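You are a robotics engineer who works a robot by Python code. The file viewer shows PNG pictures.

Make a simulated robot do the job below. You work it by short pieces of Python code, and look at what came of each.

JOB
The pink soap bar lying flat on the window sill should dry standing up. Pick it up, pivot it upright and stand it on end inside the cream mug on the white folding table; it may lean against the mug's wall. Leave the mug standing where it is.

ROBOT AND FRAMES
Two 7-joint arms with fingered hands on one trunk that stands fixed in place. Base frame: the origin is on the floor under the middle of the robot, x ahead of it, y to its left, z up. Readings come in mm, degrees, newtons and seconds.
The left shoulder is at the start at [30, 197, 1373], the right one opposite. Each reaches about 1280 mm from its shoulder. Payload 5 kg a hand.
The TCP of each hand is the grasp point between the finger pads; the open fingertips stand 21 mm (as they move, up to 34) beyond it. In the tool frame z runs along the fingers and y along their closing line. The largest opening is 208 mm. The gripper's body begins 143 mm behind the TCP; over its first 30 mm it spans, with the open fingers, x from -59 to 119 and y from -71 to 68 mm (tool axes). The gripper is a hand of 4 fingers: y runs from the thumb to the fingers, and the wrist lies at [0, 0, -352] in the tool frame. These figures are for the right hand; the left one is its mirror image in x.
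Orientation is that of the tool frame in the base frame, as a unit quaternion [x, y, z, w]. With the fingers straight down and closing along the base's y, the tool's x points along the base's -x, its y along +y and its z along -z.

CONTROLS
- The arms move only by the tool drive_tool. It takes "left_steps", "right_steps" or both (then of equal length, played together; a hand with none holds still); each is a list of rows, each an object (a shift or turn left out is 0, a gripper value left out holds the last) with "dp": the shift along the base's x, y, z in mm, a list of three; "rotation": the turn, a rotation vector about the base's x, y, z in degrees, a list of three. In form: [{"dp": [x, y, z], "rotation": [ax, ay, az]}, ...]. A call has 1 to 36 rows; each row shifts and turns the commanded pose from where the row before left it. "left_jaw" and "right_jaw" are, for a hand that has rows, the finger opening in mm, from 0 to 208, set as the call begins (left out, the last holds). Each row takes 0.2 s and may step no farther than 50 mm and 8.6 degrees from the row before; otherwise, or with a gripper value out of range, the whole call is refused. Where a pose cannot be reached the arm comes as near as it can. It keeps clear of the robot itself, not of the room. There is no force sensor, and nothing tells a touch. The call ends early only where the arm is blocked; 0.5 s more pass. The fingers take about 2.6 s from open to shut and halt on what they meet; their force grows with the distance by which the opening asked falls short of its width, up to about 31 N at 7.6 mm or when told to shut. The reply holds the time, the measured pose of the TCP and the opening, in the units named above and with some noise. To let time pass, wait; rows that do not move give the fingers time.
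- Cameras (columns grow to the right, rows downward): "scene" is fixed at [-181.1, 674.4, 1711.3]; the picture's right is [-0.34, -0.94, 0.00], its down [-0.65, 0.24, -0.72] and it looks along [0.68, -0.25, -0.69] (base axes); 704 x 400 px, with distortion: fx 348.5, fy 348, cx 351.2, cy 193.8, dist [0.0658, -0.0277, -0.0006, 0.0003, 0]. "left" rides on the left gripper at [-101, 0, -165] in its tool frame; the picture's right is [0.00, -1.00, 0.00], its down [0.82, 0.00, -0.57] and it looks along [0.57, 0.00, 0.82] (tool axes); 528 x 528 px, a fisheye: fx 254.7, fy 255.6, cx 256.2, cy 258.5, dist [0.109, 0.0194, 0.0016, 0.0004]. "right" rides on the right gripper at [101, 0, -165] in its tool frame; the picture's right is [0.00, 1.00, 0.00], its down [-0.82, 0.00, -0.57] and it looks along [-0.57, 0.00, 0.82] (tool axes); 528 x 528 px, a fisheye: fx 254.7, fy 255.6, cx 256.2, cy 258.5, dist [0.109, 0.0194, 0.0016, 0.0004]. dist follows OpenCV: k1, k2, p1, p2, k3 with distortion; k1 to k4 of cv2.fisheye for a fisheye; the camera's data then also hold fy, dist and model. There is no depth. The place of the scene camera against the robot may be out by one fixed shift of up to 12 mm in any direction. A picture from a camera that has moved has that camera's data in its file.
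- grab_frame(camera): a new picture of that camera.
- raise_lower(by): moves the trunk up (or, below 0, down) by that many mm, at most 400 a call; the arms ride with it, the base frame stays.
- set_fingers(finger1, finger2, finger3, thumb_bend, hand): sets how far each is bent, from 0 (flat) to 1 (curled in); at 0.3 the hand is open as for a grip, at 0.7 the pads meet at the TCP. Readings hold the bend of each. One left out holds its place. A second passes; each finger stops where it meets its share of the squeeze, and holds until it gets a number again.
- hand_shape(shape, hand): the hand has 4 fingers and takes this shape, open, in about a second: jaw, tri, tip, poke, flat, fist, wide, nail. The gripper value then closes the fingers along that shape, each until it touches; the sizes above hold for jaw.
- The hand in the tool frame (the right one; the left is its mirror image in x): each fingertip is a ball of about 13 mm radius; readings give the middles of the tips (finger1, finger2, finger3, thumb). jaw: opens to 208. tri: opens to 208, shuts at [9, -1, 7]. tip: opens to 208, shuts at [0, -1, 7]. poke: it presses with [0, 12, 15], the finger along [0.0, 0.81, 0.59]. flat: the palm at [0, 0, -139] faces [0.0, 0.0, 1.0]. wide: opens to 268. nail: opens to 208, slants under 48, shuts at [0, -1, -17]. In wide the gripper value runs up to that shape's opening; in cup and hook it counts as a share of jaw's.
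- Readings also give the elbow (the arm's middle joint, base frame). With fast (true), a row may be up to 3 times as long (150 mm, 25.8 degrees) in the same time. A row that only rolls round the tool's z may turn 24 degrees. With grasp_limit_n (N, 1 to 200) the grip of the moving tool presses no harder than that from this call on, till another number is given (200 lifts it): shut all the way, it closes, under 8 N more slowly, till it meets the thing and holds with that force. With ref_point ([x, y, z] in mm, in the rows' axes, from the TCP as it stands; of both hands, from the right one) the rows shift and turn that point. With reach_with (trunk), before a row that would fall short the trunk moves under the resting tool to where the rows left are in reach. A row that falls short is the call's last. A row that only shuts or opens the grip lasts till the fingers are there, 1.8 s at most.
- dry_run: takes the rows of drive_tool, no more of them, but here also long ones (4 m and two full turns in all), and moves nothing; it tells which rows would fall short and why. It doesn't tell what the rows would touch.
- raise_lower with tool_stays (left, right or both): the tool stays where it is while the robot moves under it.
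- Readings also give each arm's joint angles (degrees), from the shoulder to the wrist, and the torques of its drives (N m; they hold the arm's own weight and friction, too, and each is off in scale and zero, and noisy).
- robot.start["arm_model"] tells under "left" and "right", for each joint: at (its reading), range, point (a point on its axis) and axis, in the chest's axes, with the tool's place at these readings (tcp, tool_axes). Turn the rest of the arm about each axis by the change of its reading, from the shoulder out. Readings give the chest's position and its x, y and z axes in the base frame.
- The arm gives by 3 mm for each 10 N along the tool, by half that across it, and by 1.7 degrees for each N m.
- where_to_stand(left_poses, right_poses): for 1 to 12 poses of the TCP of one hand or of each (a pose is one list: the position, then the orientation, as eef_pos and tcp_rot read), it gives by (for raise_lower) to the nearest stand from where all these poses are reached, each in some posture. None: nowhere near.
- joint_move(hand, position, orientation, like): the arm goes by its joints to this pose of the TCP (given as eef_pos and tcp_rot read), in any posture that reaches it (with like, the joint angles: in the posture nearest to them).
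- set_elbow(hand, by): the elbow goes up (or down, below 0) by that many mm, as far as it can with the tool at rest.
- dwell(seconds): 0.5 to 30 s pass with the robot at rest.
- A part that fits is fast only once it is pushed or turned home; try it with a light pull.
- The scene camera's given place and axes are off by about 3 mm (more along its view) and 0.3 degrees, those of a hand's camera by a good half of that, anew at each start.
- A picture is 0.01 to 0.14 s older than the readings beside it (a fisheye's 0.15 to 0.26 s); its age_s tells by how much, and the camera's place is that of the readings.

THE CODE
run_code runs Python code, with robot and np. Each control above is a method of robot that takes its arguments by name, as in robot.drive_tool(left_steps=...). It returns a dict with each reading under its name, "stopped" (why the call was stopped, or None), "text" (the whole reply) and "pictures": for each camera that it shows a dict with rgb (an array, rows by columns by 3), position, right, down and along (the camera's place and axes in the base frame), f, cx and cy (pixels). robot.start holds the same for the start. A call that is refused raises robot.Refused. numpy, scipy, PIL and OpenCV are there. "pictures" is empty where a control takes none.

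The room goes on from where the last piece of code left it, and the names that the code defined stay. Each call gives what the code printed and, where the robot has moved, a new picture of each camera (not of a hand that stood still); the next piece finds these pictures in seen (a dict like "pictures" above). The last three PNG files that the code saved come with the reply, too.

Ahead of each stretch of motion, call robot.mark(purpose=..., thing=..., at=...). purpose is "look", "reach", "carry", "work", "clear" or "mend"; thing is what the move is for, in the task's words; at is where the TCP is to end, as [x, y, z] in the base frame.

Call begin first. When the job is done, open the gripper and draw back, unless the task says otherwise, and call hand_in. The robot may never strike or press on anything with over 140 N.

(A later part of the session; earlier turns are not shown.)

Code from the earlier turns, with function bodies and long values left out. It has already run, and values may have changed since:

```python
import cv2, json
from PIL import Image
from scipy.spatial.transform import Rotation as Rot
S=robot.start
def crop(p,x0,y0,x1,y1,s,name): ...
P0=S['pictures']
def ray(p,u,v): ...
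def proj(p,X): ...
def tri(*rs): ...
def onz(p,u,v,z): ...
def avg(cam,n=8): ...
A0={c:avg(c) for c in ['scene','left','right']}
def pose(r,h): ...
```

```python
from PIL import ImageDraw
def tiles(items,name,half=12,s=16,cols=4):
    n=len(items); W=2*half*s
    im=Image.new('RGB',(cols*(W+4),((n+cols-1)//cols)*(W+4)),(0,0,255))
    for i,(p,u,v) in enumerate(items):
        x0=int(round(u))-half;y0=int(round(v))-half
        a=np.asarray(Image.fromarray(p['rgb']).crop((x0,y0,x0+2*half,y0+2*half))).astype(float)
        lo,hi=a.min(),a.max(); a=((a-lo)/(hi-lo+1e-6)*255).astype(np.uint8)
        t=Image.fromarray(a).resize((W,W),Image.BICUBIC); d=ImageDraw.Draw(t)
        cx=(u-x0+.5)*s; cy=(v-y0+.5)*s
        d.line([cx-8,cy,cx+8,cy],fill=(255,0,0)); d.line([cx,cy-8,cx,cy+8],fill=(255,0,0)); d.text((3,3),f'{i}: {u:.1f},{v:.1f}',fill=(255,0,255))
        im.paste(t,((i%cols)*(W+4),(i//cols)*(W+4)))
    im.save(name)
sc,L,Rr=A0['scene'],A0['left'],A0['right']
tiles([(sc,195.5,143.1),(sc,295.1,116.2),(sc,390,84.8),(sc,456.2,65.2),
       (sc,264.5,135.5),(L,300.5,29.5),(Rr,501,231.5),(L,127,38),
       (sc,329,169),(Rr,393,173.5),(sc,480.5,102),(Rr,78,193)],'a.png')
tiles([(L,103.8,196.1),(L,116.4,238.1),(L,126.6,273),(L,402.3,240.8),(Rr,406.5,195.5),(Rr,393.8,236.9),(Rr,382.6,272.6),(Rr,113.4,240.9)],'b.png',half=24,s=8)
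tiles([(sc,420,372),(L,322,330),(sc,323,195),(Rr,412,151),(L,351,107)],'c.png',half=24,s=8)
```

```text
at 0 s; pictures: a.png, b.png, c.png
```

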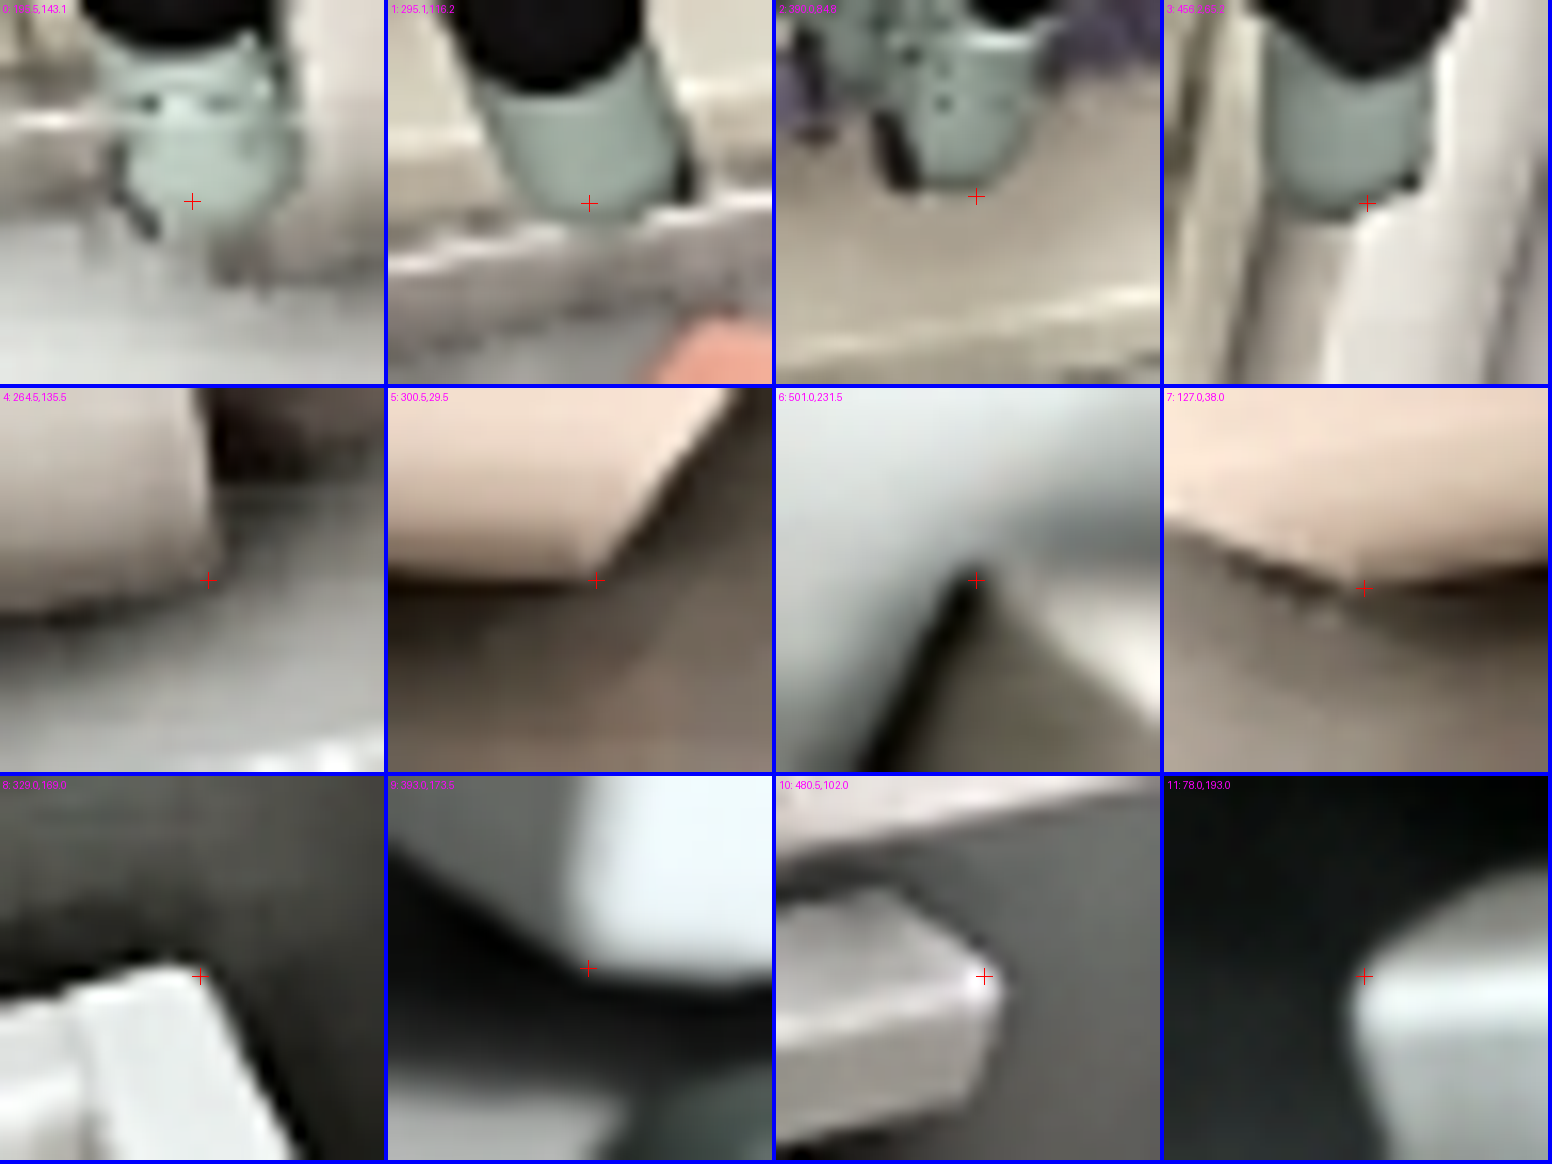

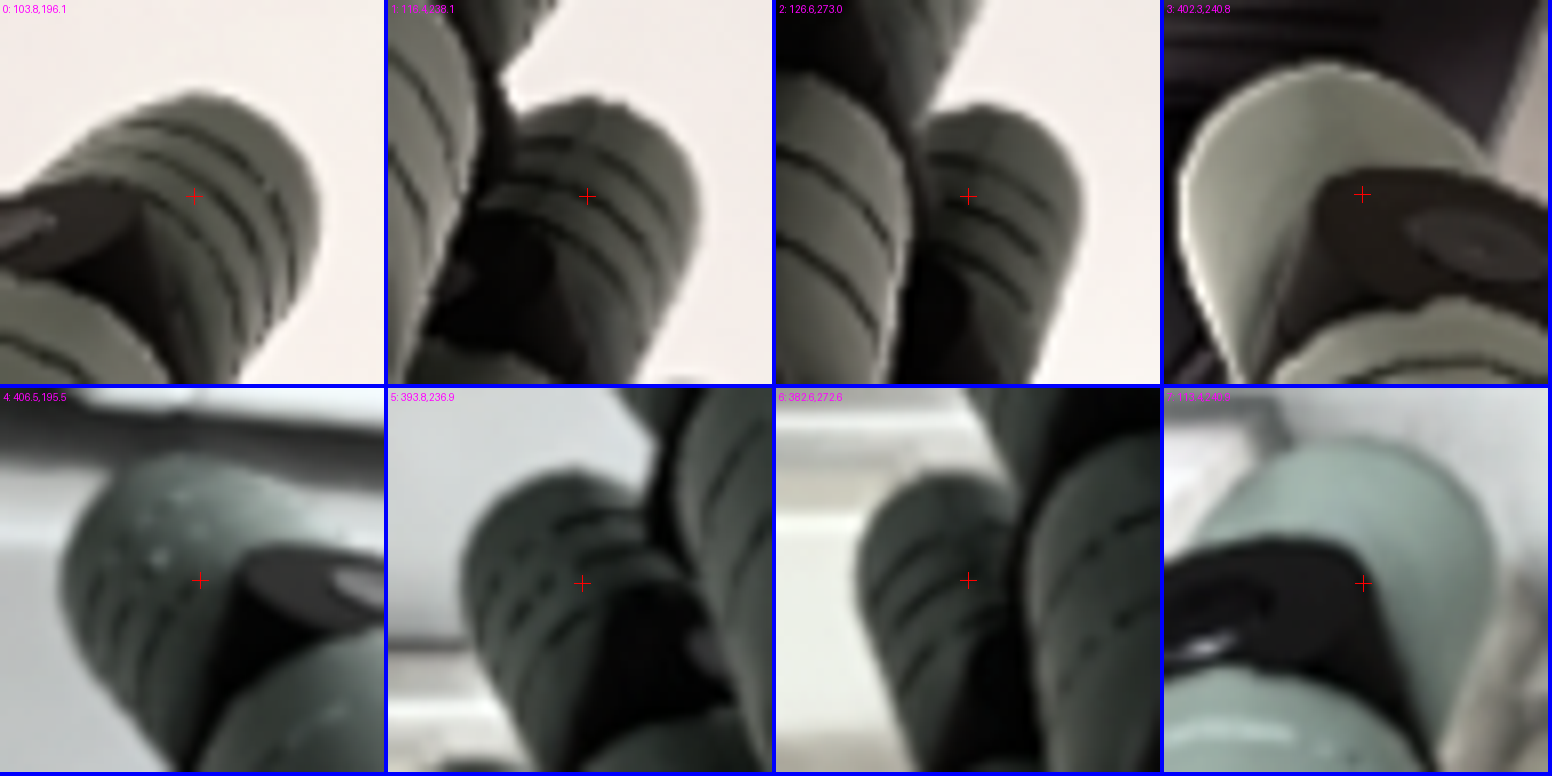

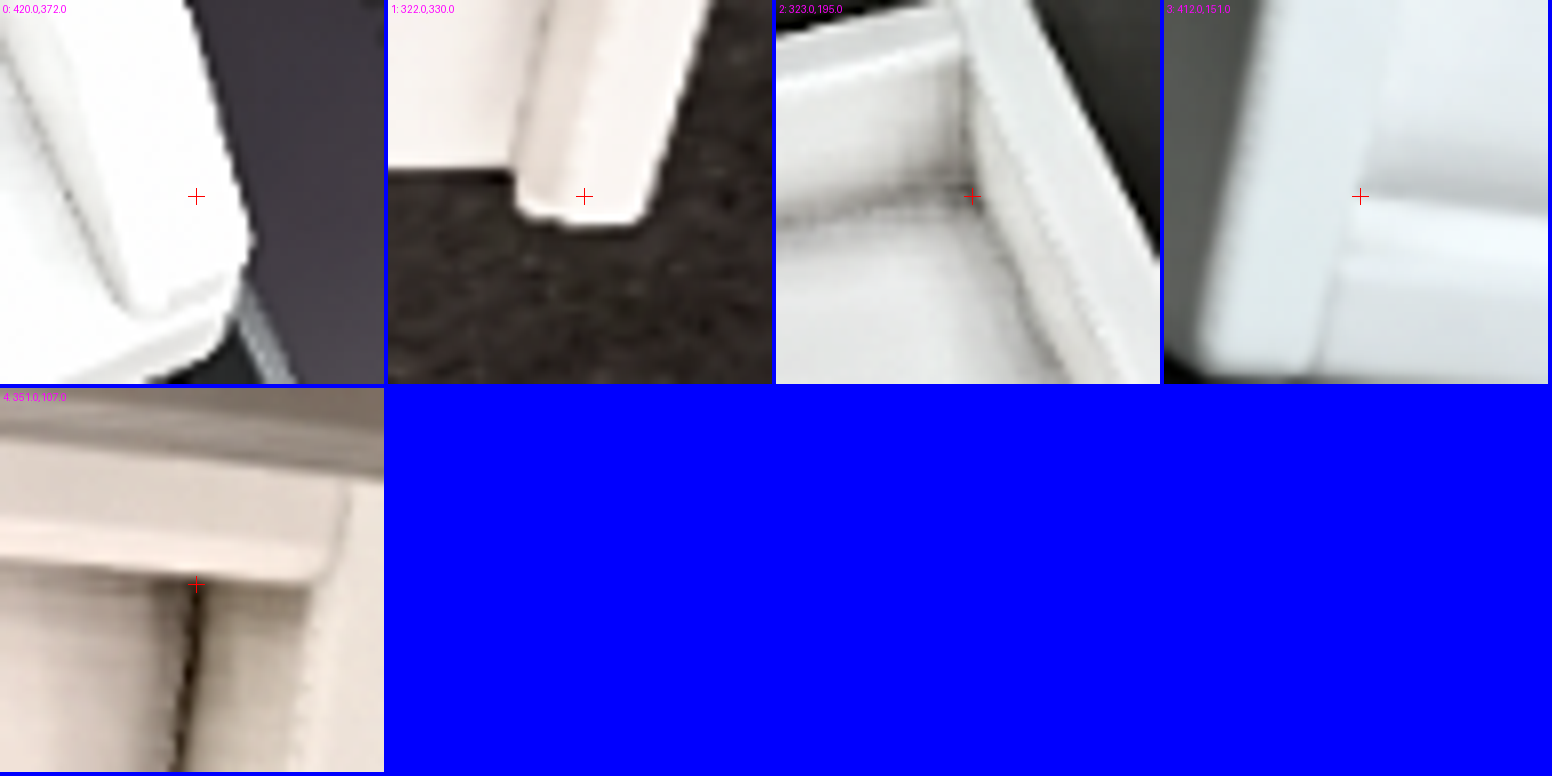

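```python
from scipy.optimize import least_squares
from scipy.spatial import ConvexHull
def pinkcont(p,box,s=8,frac=0.5):
    x0,y0,x1,y1=box
    a=p['rgb'][y0:y1,x0:x1].astype(np.float32); m=(a[...,0]-0.5*(a[...,1]+a[...,2]))
    m=cv2.resize(m,None,fx=s,fy=s,interpolation=cv2.INTER_CUBIC)
    hi=np.median(m[m>0.6*m.max()]); lo=np.median(m[m<0.3*m.max()])
    cs,_=cv2.findContours((m>lo+frac*(hi-lo)).astype(np.uint8),cv2.RETR_EXTERNAL,cv2.CHAIN_APPROX_NONE)
    c=max(cs,key=len)[:,0,:].astype(float)
    return (c+.5)/s-.5+[x0,y0]
cS=pinkcont(sc,(292,118,330,142))[::6]; cL=pinkcont(L,(378,25,445,105))[::12]; cR=pinkcont(Rr,(440,188,478,234))[::6]
# keep only the unoccluded side in right camera
keep=[(u-447.5)*(228.5-201)-(v-201)*(466-447.5)>55 or (v<199.5) for u,v in cR]; cR=cR[np.array(keep)]
dirs=np.array([[np.cos(a)*np.cos(b),np.sin(a)*np.cos(b),np.sin(b)] for a in np.linspace(0,2*np.pi,24,endpoint=False)+.01 for b in np.linspace(-1.5,1.5,13)])
def soap_local(l,w,h,r): return np.sign(dirs)*(np.array([l,w,h])/2-r)+r*dirs
def hulldist(P,c):
    H=ConvexHull(P); return (c@H.equations[:,:2].T+H.equations[:,2]).max(1)
def adj(p,d):
    q=dict(p); R=Rot.from_rotvec(np.radians(d[3:6])); q['position']=p['position']+d[:3]
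    for k in ['right','down','along']: q[k]=R.apply(p[k])
    return q
def circ(c,r,z,n=90):
    a=np.linspace(0,2*np.pi,n,endpoint=False); return np.stack([c[0]+r*np.cos(a),c[1]+r*np.sin(a),np.full(n,z)],1)
# mug inner-rim points from the enlargements
mS=np.array([[205,400],[225,320],[290,252],[400,222],[480,232],[555,290],[588,380],[560,470],[480,545],[380,580],[290,555],[225,490]])/12-.5+[290,285]
mL=np.array([[226,730],[255,660],[330,612],[430,594],[520,612],[585,660],[606,720],[575,785],[500,832],[400,850],[310,830],[250,785]])/14-.5+[245,260]
bS=np.array([[300,760],[400,793],[500,770],[570,690],[240,660]])/12-.5+[290,285]
bL=np.array([[232,360],[290,295],[370,268]])/14-.5+[245,260]
pl,Rl=pose(S,'left'); pr,Rr_=pose(S,'right')
TL=pl+Rl.apply(np.array(S['left_fingertips'])); TR=pr+Rr_.apply(np.array(S['right_fingertips']))
tipsX=np.array([TL[2],TL[3],TR[0],TR[3]]); tipsU=np.array([[196.3,140.3],[295,112.2],[388.7,80.3],[454.8,61.7]])
def res(x,show=False):
    s_,l_,r_=adj(sc,x[0:6]),adj(L,x[6:12]),adj(Rr,x[12:18])
    out=[x[0:3]/7,x[3:6]/.25,x[6:9]/1.5,x[9:12]/.2,x[12:15]/1.5,x[15:18]/.2]
    cx,cy,z0,yaw,l,w,h,r=x[18:26]
    X=Rot.from_euler('z',yaw,degrees=True).apply(soap_local(l,w,h,r))+[cx,cy,z0+h/2]
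    out+= [hulldist(proj(s_,X),cS)/1.0,hulldist(proj(l_,X),cL)/1.0,hulldist(proj(r_,X),cR)/1.2]
    mx,my,zt,ri,zb,rb=x[26:32]
    out+= [hulldist(proj(s_,circ((mx,my),ri,zt)),mS)/.6,hulldist(proj(l_,circ((mx,my),ri,zt)),mL)/.6]
    B=np.vstack([circ((mx,my),rb,zb),circ((mx,my),ri+3,zt)])
    out+= [hulldist(proj(s_,B),bS)/.6,hulldist(proj(l_,B),bL)/1.,[(rb-ri-1)/2]]
    out+= [((proj(s_,tipsX)-tipsU)/1.).ravel()]
    Pp=np.array([x[32],x[33],z0]); out+=[((proj(s_,Pp)-[264.7,135.2])/.7).ravel(),((proj(l_,Pp)-[300.5,29.5])/.5).ravel(),((proj(r_,Pp)-[501.2,230.5])/.8).ravel()]
    Pt=x[34:37]; out+=[((proj(s_,Pt)-[328.8,168.6])/.7).ravel(),((proj(r_,Pt)-[392.3,173.5])/.7).ravel()]
    Ps=np.array([x[37],x[38],z0-1.5]); out+=[((proj(s_,Ps)-[480.3,102.2])/.7).ravel(),((proj(r_,Ps)-[78.3,195.0])/1).ravel()]
    if show:
        for o in out: print(np.round(np.sqrt(np.mean(np.square(o))),2),end=' ')
    return np.concatenate(out)
x0=np.r_[np.zeros(18),740,480,1085,40,80,40,18,5,204,609,950,36,860,38,780,600,690,400,970,700,-100]
f=least_squares(res,x0,x_scale=1,diff_step=None); x=f.x; res(x,True)
sd=np.sqrt(np.diag(np.linalg.inv(f.jac.T@f.jac)))
print();print('cams',x[:6],x[6:12],x[12:18]);print('soap',x[18:26],sd[18:26]);print('mug',x[26:32],sd[26:32]);print(x[32:])
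X0=x.copy()
def overlay(p,sets,box,s,name=None):
    x0,y0,x1,y1=box
    im=Image.fromarray(p['rgb']).crop(box).resize(((x1-x0)*s,(y1-y0)*s),Image.BICUBIC); d=ImageDraw.Draw(im)
    for U,col in sets:
        for u,v in U:
            a=(u-x0+.5)*s;b=(v-y0+.5)*s; d.ellipse([a-1.5,b-1.5,a+1.5,b+1.5],fill=col)
    if name: im.save(name)
    return im
def hullpts(P,n=4):
    H=P[ConvexHull(P).vertices]; return np.vstack([np.linspace(H[i],H[(i+1)%len(H)],max(2,int(np.linalg.norm(H[i]-H[(i+1)%len(H)])*1))) for i in range(len(H))])
s_,l_,r_=adj(sc,x[0:6]),adj(L,x[6:12]),adj(Rr,x[12:18])
cx,cy,z0,yaw,l,w,h,r=x[18:26]
X=Rot.from_euler('z',yaw,degrees=True).apply(soap_local(l,w,h,r))+[cx,cy,z0+h/2]
ims=[overlay(s_,[(hullpts(proj(s_,X)),'blue'),(cS,'lime')],(290,110,330,150),12),overlay(l_,[(hullpts(proj(l_,X)),'blue'),(cL,'lime')],(372,25,452,105),6),overlay(r_,[(hullpts(proj(r_,X)),'blue'),(cR,'lime')],(435,188,483,236),10)]
Image.fromarray(np.hstack([np.asarray(i) for i in ims])).save('a.png')
mx,my,zt,ri,zb,rb=x[26:32]; M=np.vstack([circ((mx,my),ri,zt),circ((mx,my),rb,zb)])
ims=[overlay(s_,[(proj(s_,M),'blue')],(290,285,360,355),10),overlay(l_,[(proj(l_,M),'blue')],(240,260,310,330),10)]
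Image.fromarray(np.hstack([np.asarray(i) for i in ims])).save('b.png')
```

```text
0.75 0.97 0.77 0.87 0.44 0.84 0.24 0.21 0.23 0.48 0.31 0.33 0.21 0.01 0.66 1.03 0.19 1.47 0.44 0.26 0.71 0.28 
cams [-7.1  5.6 -1.5  0.1  0.3 -0.3] [ 1.1 -1.2  1.2 -0.2 -0.1  0.2] [ 0.1  0.9  0.7  0.3 -0.   0. ]
soap [ 741.2  474.6 1081.6   49.2   74.2   34.8    6.6    9.2] [1.5 1.2 2.  0.5 0.8 0.7 1.9 0.9]
mug [194.5 608.9 945.6  35.9 852.7  36.9] [2.1 1.6 2.8 0.4 4.5 1.1]
[ 767.6  612.7  721.7  427.5  926.2  705.8 -137.6]
at 0 s; pictures: a.png, b.png
```

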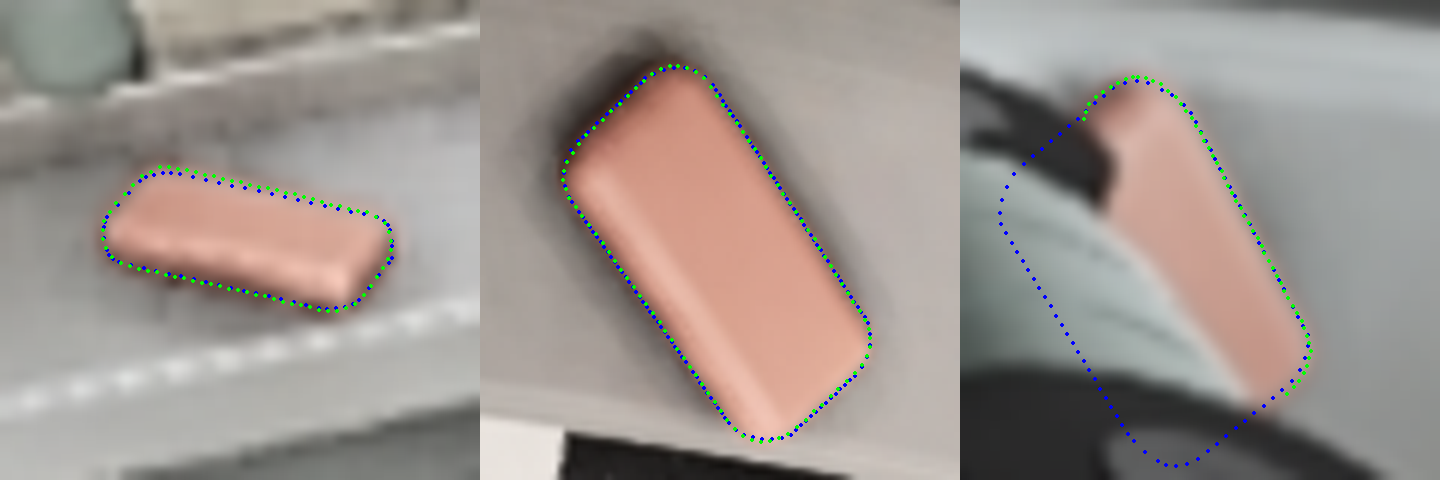

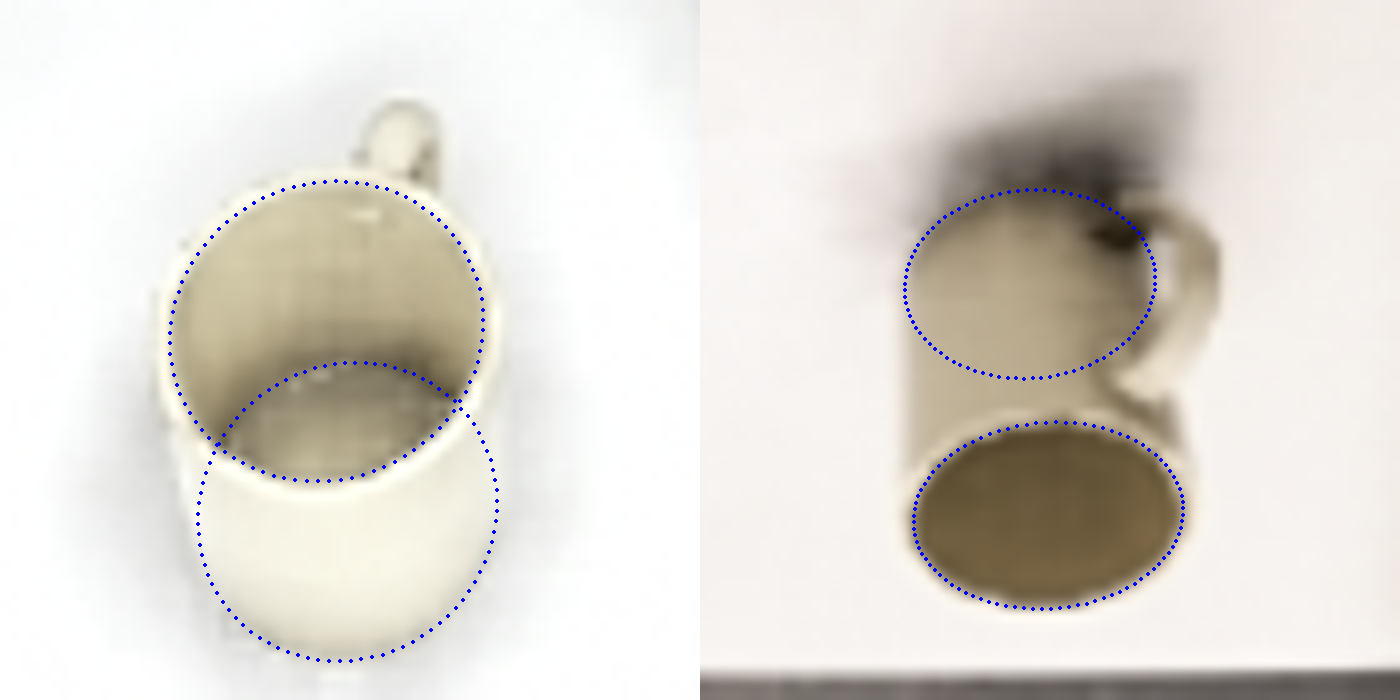

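```python
def pinkcont(p,box,s=8,frac=0.5):
    x0,y0,x1,y1=box
    a=p['rgb'][y0:y1,x0:x1].astype(np.float32); m=(a[...,0]-0.5*(a[...,1]+a[...,2]))/(a.sum(2)/3+25)
    m=cv2.resize(m,None,fx=s,fy=s,interpolation=cv2.INTER_CUBIC)
    hi=np.median(m[m>0.45*m.max()]); lo=np.median(m[m<0.25*m.max()])
    cs,_=cv2.findContours((m>lo+frac*(hi-lo)).astype(np.uint8),cv2.RETR_EXTERNAL,cv2.CHAIN_APPROX_NONE)
    c=max(cs,key=len)[:,0,:].astype(float)
    return (c+.5)/s-.5+[x0,y0]
cS=pinkcont(sc,(292,118,330,142))[::6]; cL=pinkcont(L,(378,25,445,105))[::12]; cR=pinkcont(Rr,(440,188,478,234))[::6]
keep=[(u-447.5)*(228.5-201)-(v-201)*(466-447.5)>55 or (v<199.5) for u,v in cR]; cR=cR[np.array(keep)]
for rr in [2,4,6]:
    xi=X0.copy(); xi[24]=14; xi[25]=rr
    f=least_squares(lambda x:np.r_[res(x),(x[25]-rr)*20],xi); print(rr,round(f.cost,1),f.x[18:26],f.x[26:32],f.x[:6])
    if rr==4: X0b=f.x.copy()
x=X0b
s_,l_,r_=adj(sc,x[0:6]),adj(L,x[6:12]),adj(Rr,x[12:18])
z0=x[20]
print('sill edge (left cam)',[onz(l_,u,v,z0) for u,v in [(260,83),(386,93),(500,116)]])
print('sill edge (scene)',[onz(s_,u,v,z0) for u,v in [(100,186),(300,143.5),(400,121)]])
print('sill back (right cam)',[onz(r_,u,v,z0) for u,v in [(250,244),(370,245)]])
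def Rtool(yaw,phi):
    a=np.array([np.cos(np.radians(yaw)),np.sin(np.radians(yaw)),0]); y=np.array([-a[1],a[0],0]); z=a*np.sin(np.radians(phi))-np.array([0,0,1.])*np.cos(np.radians(phi))
    return Rot.from_matrix(np.stack([np.cross(y,z),y,z],1))
def rows_from(poses):
    return [{'dp':(b[0]-a[0]).tolist(),'rotation':np.degrees((b[1]*a[1].inv()).as_rotvec()).tolist()} for a,b in zip(poses[:-1],poses[1:])]
for phi in [45,55]:
    ps=[(pl,Rl),(np.array([690,420,1170.]),Rtool(49,phi)),(np.array([716,445,1103.]),Rtool(49,phi)),(np.array([705,440,1160.]),Rtool(49,phi)),(np.array([205,620,1070.]),Rtool(49,phi-90)),(np.array([205,620,970.]),Rtool(49,phi-90))]
    r=robot.dry_run(left_steps=rows_from(ps)); print(phi,r['text'])
```

```text
2 28.6 [ 741.9  475.2 1076.6   49.2   72.4   32.8   15.4    2. ] [194.2 609.1 945.4  35.9 852.7  37. ] [-7.9  5.6 -1.3  0.1  0.3 -0.3]
4 26.7 [ 741.9  475.  1076.    49.2   73.4   33.9   16.3    4. ] [194.2 609.1 945.5  35.9 852.7  37. ] [-7.7  5.6 -1.2  0.1  0.3 -0.3]
6 22.8 [ 742.   474.8 1075.3   49.2   74.5   35.1   17.3    6. ] [194.2 609.1 945.5  35.9 852.7  37. ] [-7.5  5.7 -1.2  0.1  0.3 -0.3]
sill edge (left cam) [array([ 707.2,  656.7, 1076. ]), array([ 707. ,  499.3, 1076. ]), array([ 707.7,  308.4, 1076. ])]
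sill edge (scene) [array([ 683.2, 1057.4, 1076. ]), array([ 691.4,  521.6, 1076. ]), array([ 698.9,  177.8, 1076. ])]
sill back (right cam) [array([ 804.3,  130.8, 1076. ]), array([ 806.1,  333.9, 1076. ])]
45 every row is in reach
left fingertips at the last pose, as now bent (base frame): [[128.0, 711.0, 940.0], [111.0, 691.0, 966.0], [94.0, 671.0, 992.0], [291.0, 536.0, 967.0]]
55 every row is in reach
left fingertips at the last pose, as now bent (base frame): [[132.0, 715.0, 944.0], [112.0, 692.0, 965.0], [92.0, 669.0, 986.0], [291.0, 537.0, 966.0]]
at 0 s; pictures: scene
```

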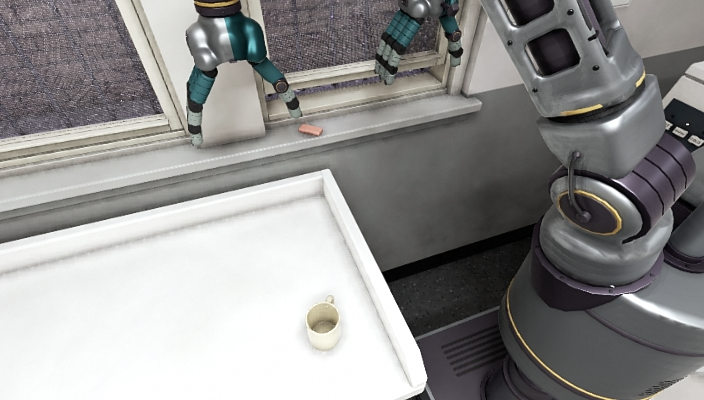

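```python
from scipy.spatial.transform import Slerp
def ease(n):
    t=np.linspace(0,1,n+1); return 0.5-0.5*np.cos(np.pi*t)
def seg(a,b,n):
    sl=Slerp([0,1],Rot.concatenate([a[1],b[1]]))
    return [(a[0]+(b[0]-a[0])*s,sl(min(s,1))) for s in ease(n)]
def lim(rows): return max(np.linalg.norm(r['dp']) for r in rows),max(np.linalg.norm(r['rotation']) for r in rows)
PHI=50; YAW=49.2
Rg=Rtool(YAW,PHI); a=np.array([np.cos(np.radians(YAW)),np.sin(np.radians(YAW)),0]); zt_=Rg.apply([0,0,1])
ball=np.array([742,475,1076+14.5])-a*(37-10)
Pg=ball-zt_*15
Ppre=Pg-zt_*70
print(Pg,Ppre)
lr=rows_from(seg((pl,Rl),(Ppre,Rg),15))
rr=rows_from(seg((pr,Rr_),(pr+[-35,-140,0],Rr_),8))+[{'dp':[0,0,0],'rotation':[0,0,0]}]*7
print(lim(lr),lim(rr))
d=robot.dry_run(left_steps=lr,right_steps=rr); print(d['text'])
if 'every row is in reach' in d['text']:
    robot.mark(purpose='reach',thing='pink soap bar',at=Ppre.round().tolist())
    r=robot.hand_shape(shape='tip',hand='left'); print(r['left_fingertips'])
    r=robot.drive_tool(left_steps=lr,right_steps=rr,left_jaw=66); print(r['text'])
    cmd=(Ppre,Rg)
```

```text
[ 716.8  445.9 1100.1] [ 681.8  405.3 1145.1]
(np.float64(30.551057213981274), np.float64(7.217849796288865)) (np.float64(27.612273724265613), np.float64(0.0))
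every row is in reach
left fingertips at the last pose, as now bent (base frame): [[610.0, 502.0, 1170.0], [595.0, 485.0, 1141.0], [579.0, 467.0, 1113.0], [774.0, 329.0, 1142.0]]
right fingertips at the last pose, as now bent (base frame): [[615.0, 114.0, 1254.0], [652.0, 114.0, 1254.0], [689.0, 114.0, 1254.0], [652.0, -121.0, 1257.0]]
[[-37.4, 162.2, -17.8], [-0.1, 116.7, 7.8], [36.9, 161.5, -17.8], [0.2, -119.8, 6.4]]
t: 5.8
left_eef_pos: [681.4, 403.1, 1144.3]
left_tcp_rot: [-0.378, 0.824, 0.176, 0.383]
left_grip_width: 66.1
left_shape: tip
left_bend: [0.0, 0.57, 0.0, 0.57]
left_fingertips: [[-36.8, 163.6, -19.0], [-0.3, 46.0, 8.5], [36.3, 164.1, -19.0], [0.1, -48.7, 6.3]]
left_joint angles: [-58.5, 68.9, -78.1, 129.7, -21.3, -9.7, 173.6]
left_joint torques: [-14.42, -25.48, -17.99, -6.55, 0.65, -0.35, -0.01]
left_elbow: [298.2, -85.6, 1647.4]
right_eef_pos: [652.2, -1.1, 1263.7]
right_tcp_rot: [0.0, 1.0, 0.0, -0.001]
right_grip_width: 207.8
right_shape: jaw
right_bend: [0.3, 0.3, 0.3, 0.3]
right_fingertips: [[37.5, 116.3, 8.8], [0.0, 116.4, 9.7], [-37.3, 116.4, 8.9], [-0.4, -119.3, 6.2]]
right_joint angles: [-35.0, 32.4, -16.0, 93.7, -11.6, 62.6, -63.1]
right_joint torques: [-13.65, -34.27, 2.48, -16.26, 0.51, -0.16, -0.91]
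right_elbow: [276.9, -178.5, 1783.9]
left joints allow a turn about the tool's z of: [360.0, -110.0]
right joints allow a turn about the tool's z of: [60.0, -120.0]
trunk travel left (down, up): [-225.0, 265.0]
chest position: [4.8, 1.1, 1370.7]
chest axes: [[1.0, 0.0, -0.0036], [0.0, 1.0, -0.0001], [0.0036, 0.0001, 1.0]]
at 6 s; pictures: scene, right, left
```

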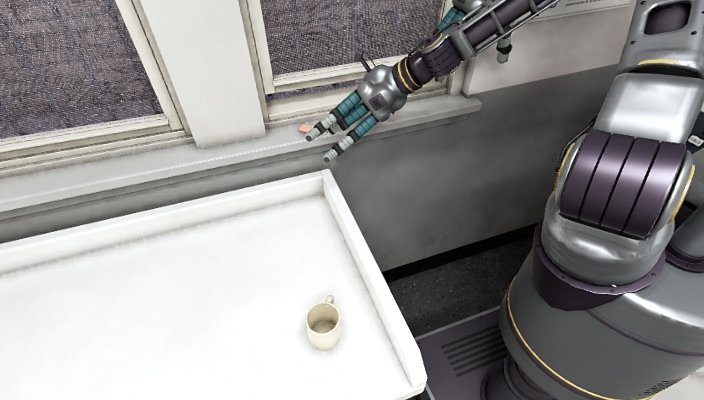

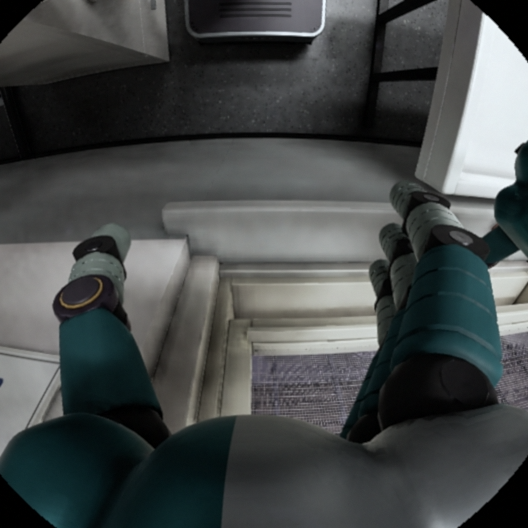

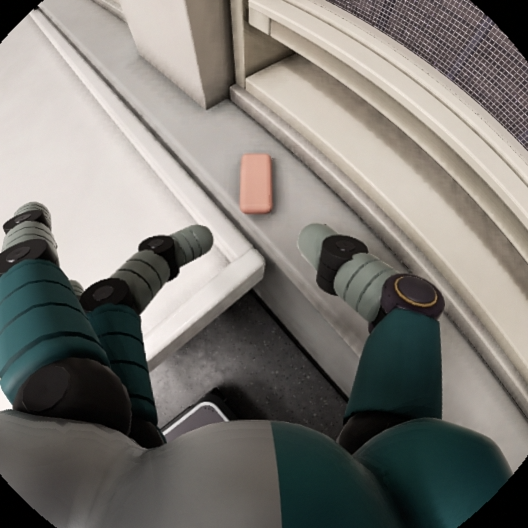

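```python
r1=r
L1=avg('left'); S1=avg('scene',4)
crop(L1,170,120,370,290,7,'a.png'); crop(S1,280,20,560,180,5,'c.png')
cL1=pinkcont(L1,(228,143,284,223))[::12]
def adjh(p,d,R):   # offsets given in the start pose's base axes, carried with the tool R
    Q=R*Rl.inv(); return adj(p,np.r_[Q.apply(d[:3]),Q.apply(d[3:6])])
p1,R1=pose(r1,'left')
def soapX(x):
    cx,cy,z0,yaw,l,w,h,r=x[18:26]
    return Rot.from_euler('z',yaw,degrees=True).apply(soap_local(l,w,h,r))+[cx,cy,z0+h/2]
tiles([(L1,207,108.5),(L1,264,264),(L1,230.5,98)],'b.png',half=16,s=12)
def res2(x):
    l1=adj(adjh(L1,x[6:12],R1),x[39:45])
    return np.r_[res(x[:39]),x[39:42]/.7,x[42:45]/.12,hulldist(proj(l1,soapX(x)),cL1)/1.0,((proj(l1,np.array([x[32],x[33],x[20]]))-[207,108.5])/.8).ravel()]
f=least_squares(res2,np.r_[X0b,np.zeros(6)]); x=f.x; X1=x.copy(); sd=np.sqrt(np.diag(np.linalg.inv(f.jac.T@f.jac)))
print(f.cost,'soap',x[18:26],sd[18:26],'mug',x[26:32]); print(x[:6],x[6:12],x[39:45]); res(x[:39],True); print(f.fun[-2:])
print(L1['position'],p1+R1.apply([-101,0,-165]), np.degrees((R1*Rg.inv()).as_rotvec()))
```

```text
24.790147402617112 soap [ 742.5  474.4 1073.4   49.5   77.2   37.4   18.9    9.6] [0.9 1.  1.3 0.3 0.6 0.3 0.9 0.6] mug [193.4 609.4 945.7  35.9 852.7  37. ]
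[-7.7  6.1 -0.4  0.1  0.4 -0.3] [ 1.5 -0.7  2.2 -0.2 -0.   0.2] [-0.2  0.2 -0.2 -0.   0.1  0.1]
0.81 1.16 1.06 0.81 0.45 0.37 0.21 0.25 0.15 0.48 0.29 0.33 0.2 0.02 0.7 1.03 1.08 0.87 0.38 0.23 0.41 0.29 [-1.2  2.7]
[ 640.4  358.5 1328.5] [ 641.6  356.7 1327.9] [-0.1  0.1  0.1]
at 6 s; pictures: a.png, c.png, b.png
```

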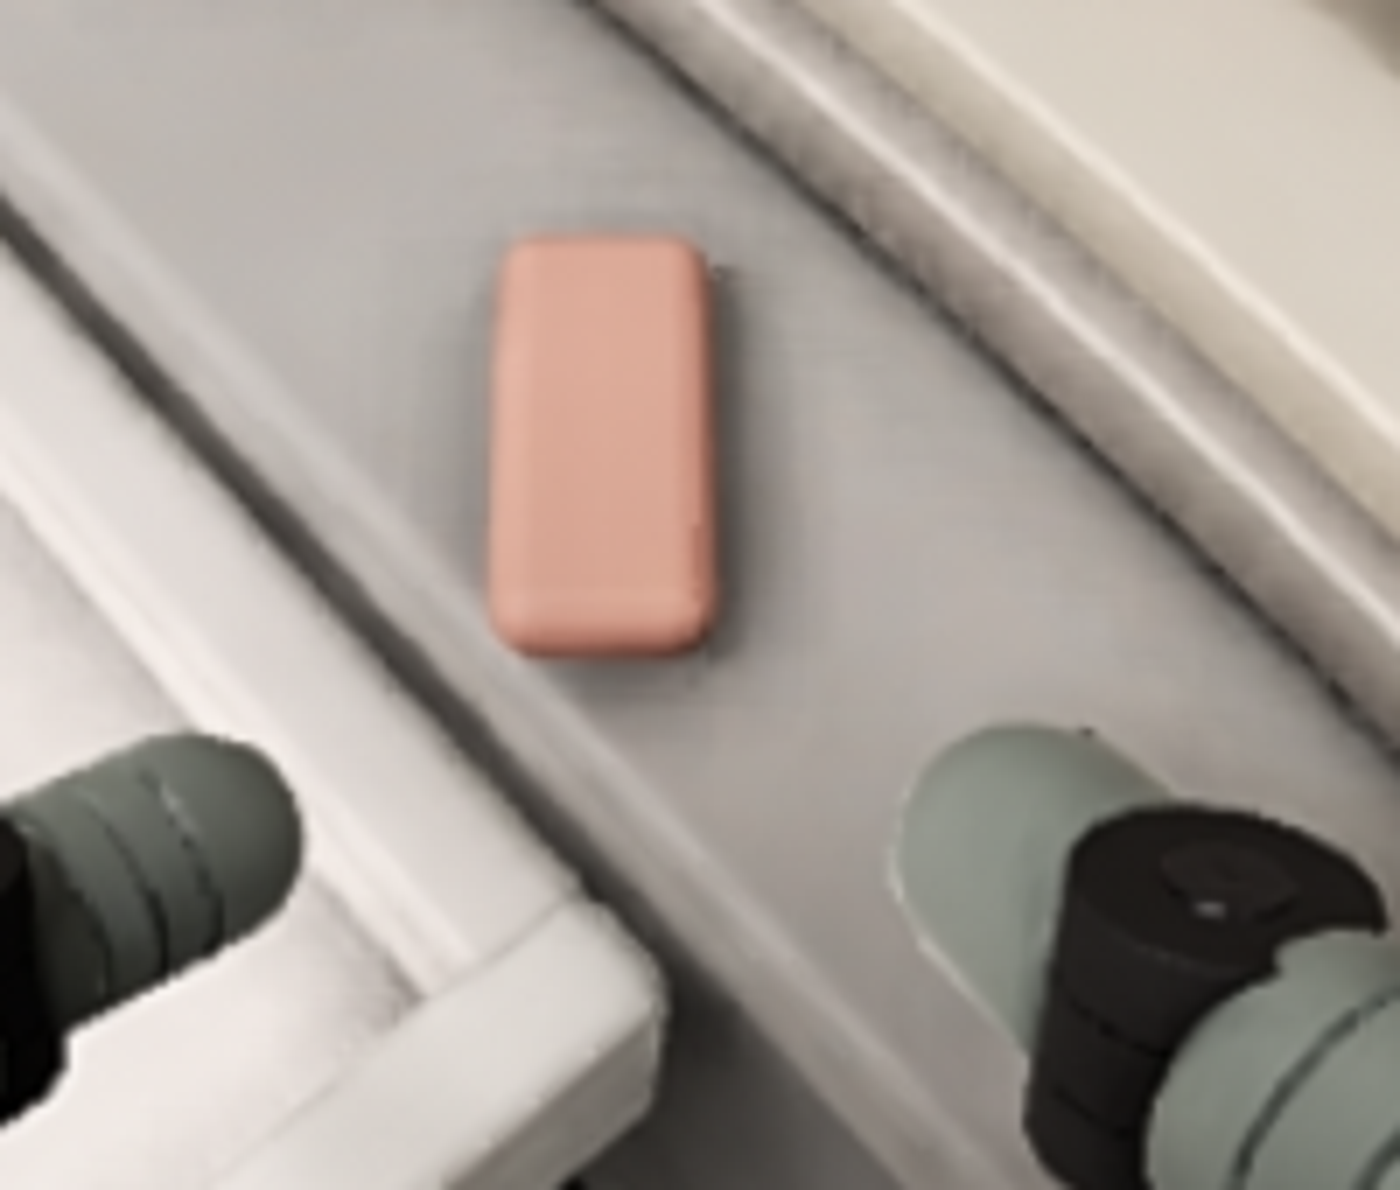

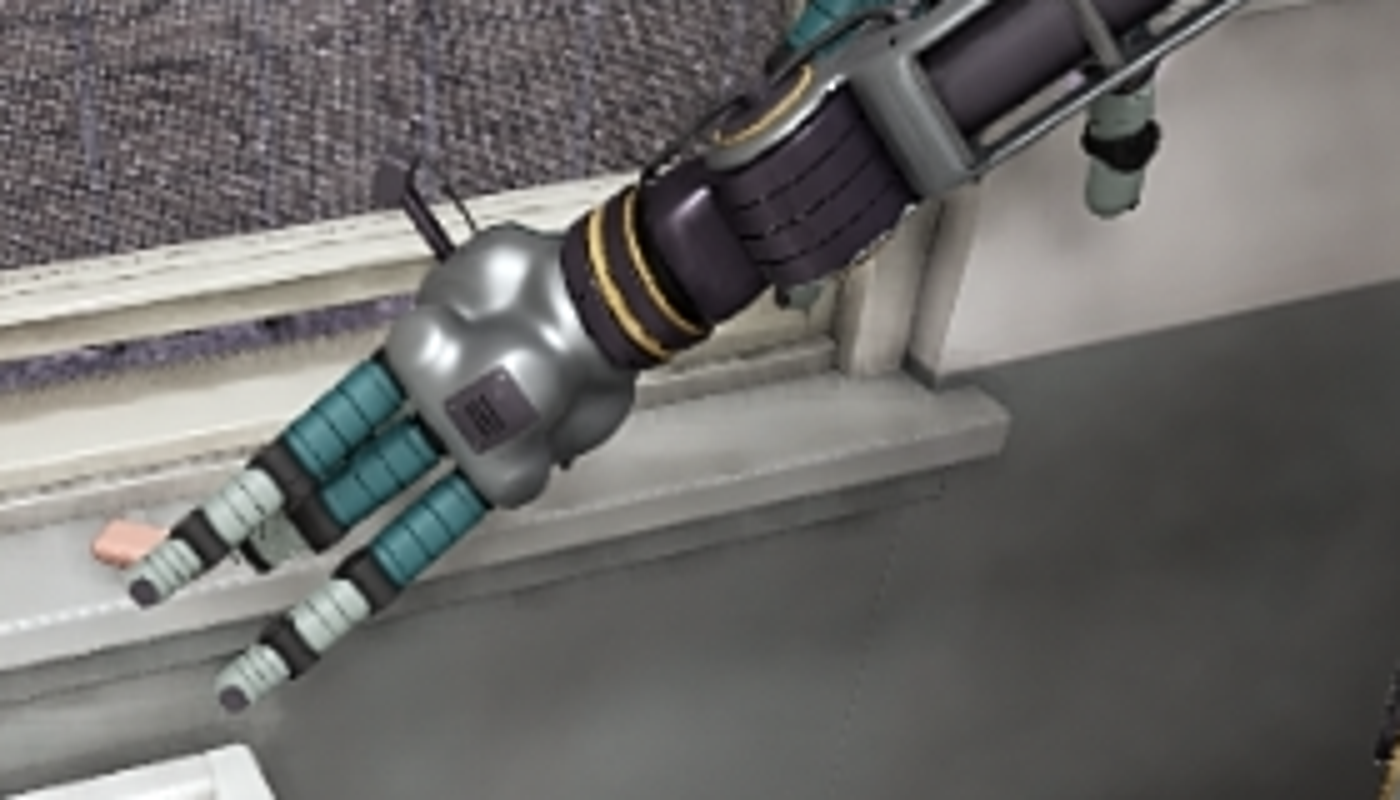

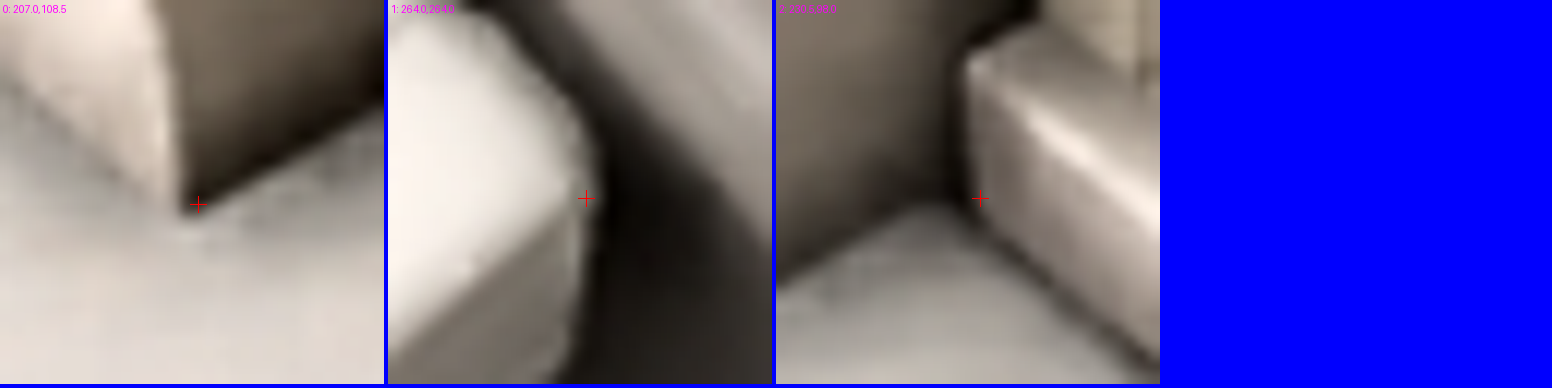

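```python
def res2(x,rr=6):
    l1=adj(adjh(L1,x[6:12],R1),x[39:45])
    return np.r_[res(x[:39]),(x[25]-rr)*5,x[39:42]/.7,x[42:45]/.12,hulldist(proj(l1,soapX(x)),cL1)/1.0,((proj(l1,np.array([x[32],x[33],x[20]]))-[205.9,109.8])/.6).ravel()]
f=least_squares(res2,X1); x=f.x; X1=x.copy(); sd=np.sqrt(np.diag(np.linalg.inv(f.jac.T@f.jac)))
print(f.cost,'soap',x[18:26],sd[18:26],'mug',x[26:32]); print(x[:6],x[6:12],x[39:45]); res(x[:39],True); print(f.fun[-2:])
g=[robot.grab_frame(camera='left') for _ in range(4)]
print([k for k in g[0]]); print([q['pictures']['left']['position'] for q in g]); print([q.get('left_eef_pos') for q in g])
l1=adj(adjh(L1,x[6:12],R1),x[39:45])
sph=np.array([[np.cos(a)*np.cos(b),np.sin(a)*np.cos(b),np.sin(b)] for a in np.linspace(0,6.28,40) for b in np.linspace(-1.57,1.57,21)])
T=cmd[0]+cmd[1].apply(np.array(r1['left_fingertips']))
overlay(l1,[(hullpts(proj(l1,soapX(x))),'blue'),(hullpts(proj(l1,T[1]+13*sph)),'red'),(hullpts(proj(l1,T[3]+15*sph)),'red'),(hullpts(proj(L1,T[1]+13*sph)),'yellow'),(hullpts(proj(L1,T[3]+15*sph)),'yellow')],(170,140,350,280),8,'a.png')
for yaw2 in [49,20,70]:
    ps=[cmd,(Pg+[0,0,-3],Rg),(Pg+[-12,-12,60],Rg),(np.array([205,620,1070.]),Rtool(yaw2,PHI-90)),(np.array([205,620,970.]),Rtool(yaw2,PHI-90))]
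    print(yaw2,robot.dry_run(left_steps=rows_from(ps))['text'])
```

```text
33.16724292579381 soap [ 742.7  474.5 1075.3   49.4   75.3   36.5   15.8    6.2] [0.9 1.  1.2 0.3 0.5 0.3 0.7 0.2] mug [194.2 609.3 945.1  35.9 852.1  37. ]
[-7.4  6.1 -0.9  0.1  0.3 -0.3] [ 1.2 -0.8  1.9 -0.2 -0.1  0.2] [-0.2  0.3 -0.3 -0.   0.1  0.1]
0.8 1.1 0.9 0.92 0.42 0.48 0.25 0.44 0.2 0.49 0.31 0.33 0.21 0.03 0.65 0.9 0.61 0.43 0.36 0.21 0.36 0.26 [-0.8  0.8]
['stopped', 'text', 'taken', 'pictures']
[array([ 640.4,  358.5, 1328.5]), array([ 640.4,  358.5, 1328.5]), array([ 640.4,  358.5, 1328.5]), array([ 640.4,  358.5, 1328.5])]
[None, None, None, None]
49 every row is in reach
left fingertips at the last pose, as now bent (base frame): [[106.0, 757.0, 962.0], [165.0, 645.0, 965.0], [69.0, 714.0, 1010.0], [236.0, 584.0, 967.0]]
20 every row is in reach
left fingertips at the last pose, as now bent (base frame): [[185.0, 786.0, 962.0], [182.0, 660.0, 965.0], [132.0, 767.0, 1010.0], [215.0, 572.0, 967.0]]
70 every row is in reach
left fingertips at the last pose, as now bent (base frame): [[63.0, 713.0, 962.0], [158.0, 629.0, 965.0], [43.0, 659.0, 1010.0], [247.0, 598.0, 967.0]]
at 6 s; pictures: scene, a.png
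```

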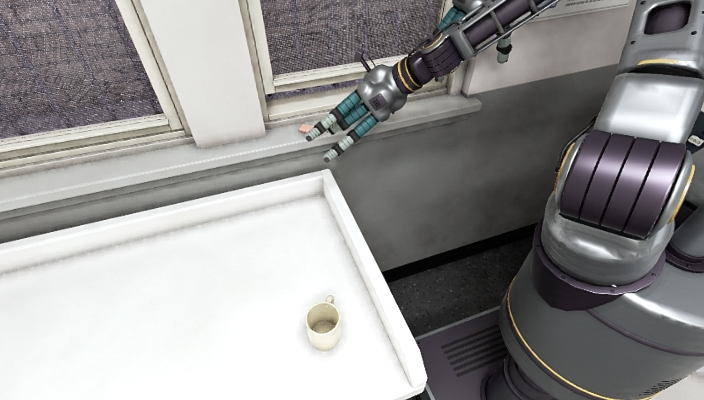

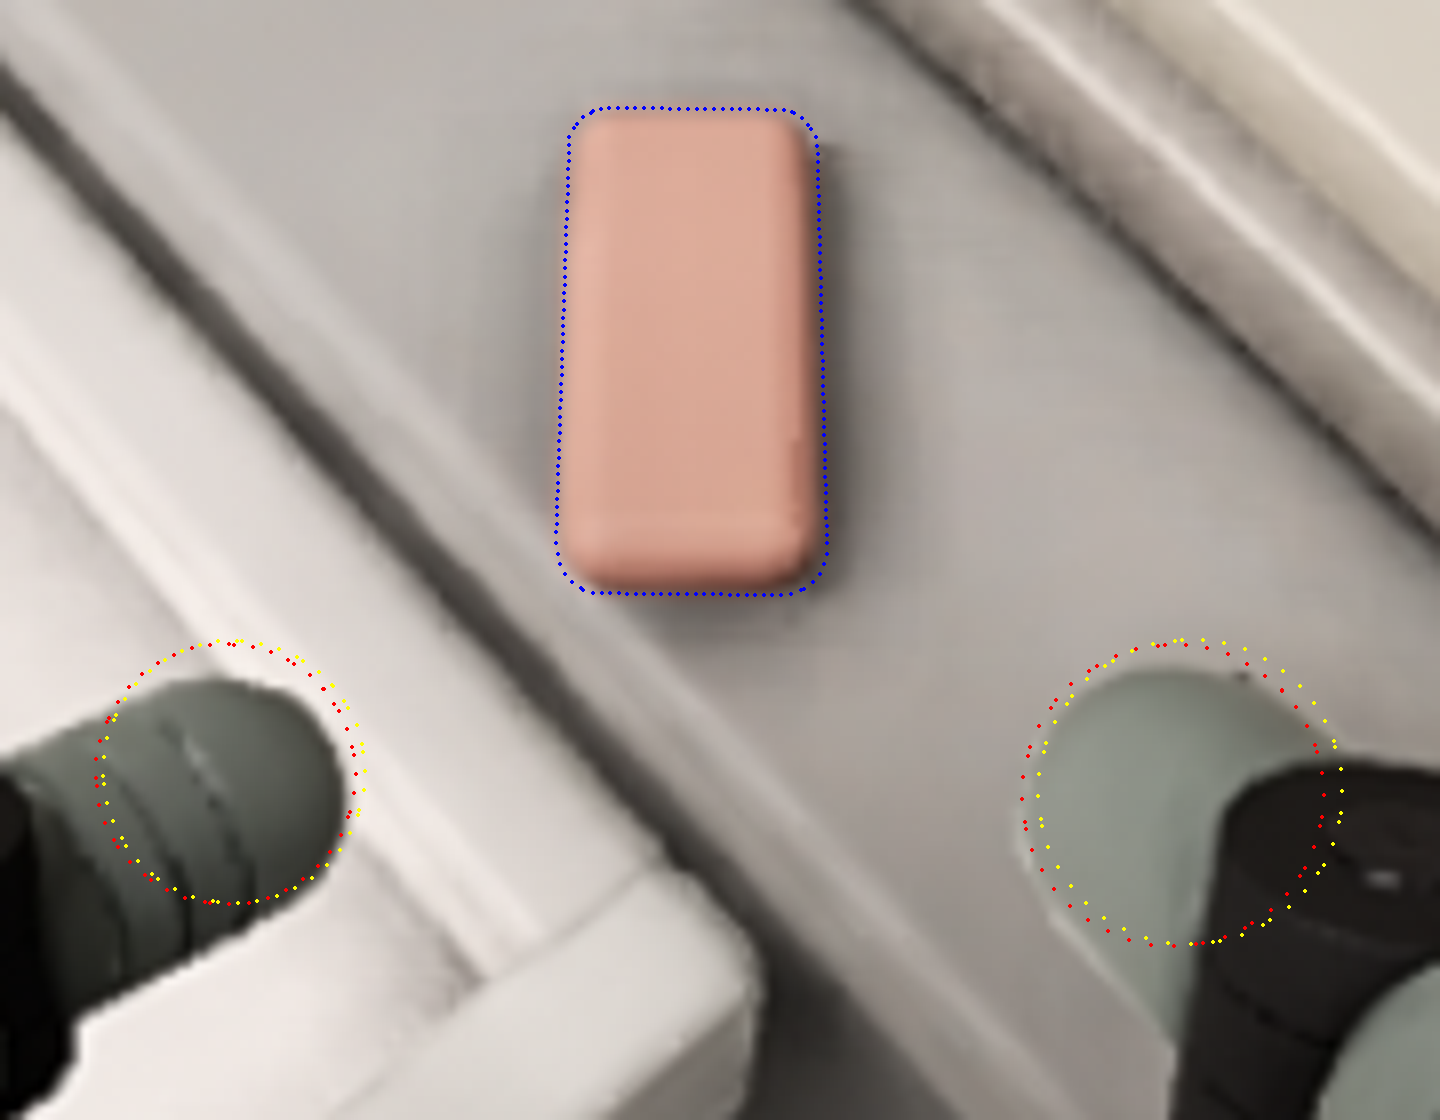

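```python
cur=(np.array([680.2,403.7,1146.2]),Rg)
Pg=np.array([721.4,449.7,1093.8])
rows=rows_from(seg(cur,(Pg,Rg),7))
d=robot.dry_run(left_steps=rows); print(d['text'])
if 'every row is in reach' in d['text']:
    robot.mark(purpose='reach',thing='pink soap bar',at=Pg.round().tolist())
    r2=robot.drive_tool(left_steps=rows,left_jaw=54); print(r2['text']); cmd=(Pg,Rg)
    L2=avg('left'); print(L2['position'],L2['position']-L1['position'],Pg-cur[0])
    l2=adjh(L2,X1[6:12],Rg)
    T=cmd[0]+cmd[1].apply(np.array(r2['left_fingertips']))
    overlay(l2,[(hullpts(proj(l2,soapX(X1))),'blue'),(hullpts(proj(l2,T[1]+13*sph)),'red'),(hullpts(proj(l2,T[3]+15*sph)),'red')],(170,140,350,280),8,'a.png')
    S2=avg('scene',4); crop(S2,270,100,350,160,14,'b.png')
```

```text
every row is in reach
left fingertips at the last pose, as now bent (base frame): [[603.0, 563.0, 1135.0], [690.0, 484.0, 1089.0], [571.0, 527.0, 1078.0], [760.0, 422.0, 1090.0]]
t: 7.6
left_eef_pos: [720.9, 449.2, 1096.8]
left_tcp_rot: [-0.377, 0.823, 0.169, 0.39]
left_grip_width: 54.1
left_shape: tip
left_bend: [0.0, 0.6, 0.0, 0.6]
left_fingertips: [[-37.3, 161.0, -17.0], [0.0, 40.0, 7.4], [37.1, 160.9, -17.1], [0.1, -41.1, 4.3]]
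left_joint angles: [-46.5, 68.0, -71.6, 123.5, -0.7, -14.1, 151.4]
left_joint torques: [-10.9, -25.91, -14.14, -3.86, 0.18, -0.48, -0.29]
left_elbow: [366.9, -27.3, 1629.8]
right_eef_pos: [651.8, -2.1, 1263.7]
right_tcp_rot: [0.0, 1.0, 0.0, -0.001]
right_grip_width: 207.8
right_shape: jaw
right_bend: [0.3, 0.3, 0.3, 0.3]
right_fingertips: [[37.5, 116.3, 8.8], [0.0, 116.4, 9.7], [-37.3, 116.4, 8.9], [-0.4, -119.3, 6.2]]
right_joint angles: [-35.9, 32.6, -17.2, 93.6, -10.8, 62.5, -63.7]
right_joint torques: [-13.8, -35.37, 3.37, -17.77, 0.38, -0.04, -0.81]
right_elbow: [275.2, -176.2, 1785.2]
left joints allow a turn about the tool's z of: [360.0, -110.0]
trunk travel left (down, up): [-225.0, 265.0]
chest position: [5.1, -0.4, 1371.3]
chest axes: [[1.0, 0.0, -0.003], [0.0, 1.0, 0.0003], [0.003, -0.0003, 1.0]]
[ 677.6  405.4 1278. ] [ 37.2  46.9 -50.5] [ 41.2  46.  -52.4]
at 8 s; pictures: scene, left, a.png, b.png
```

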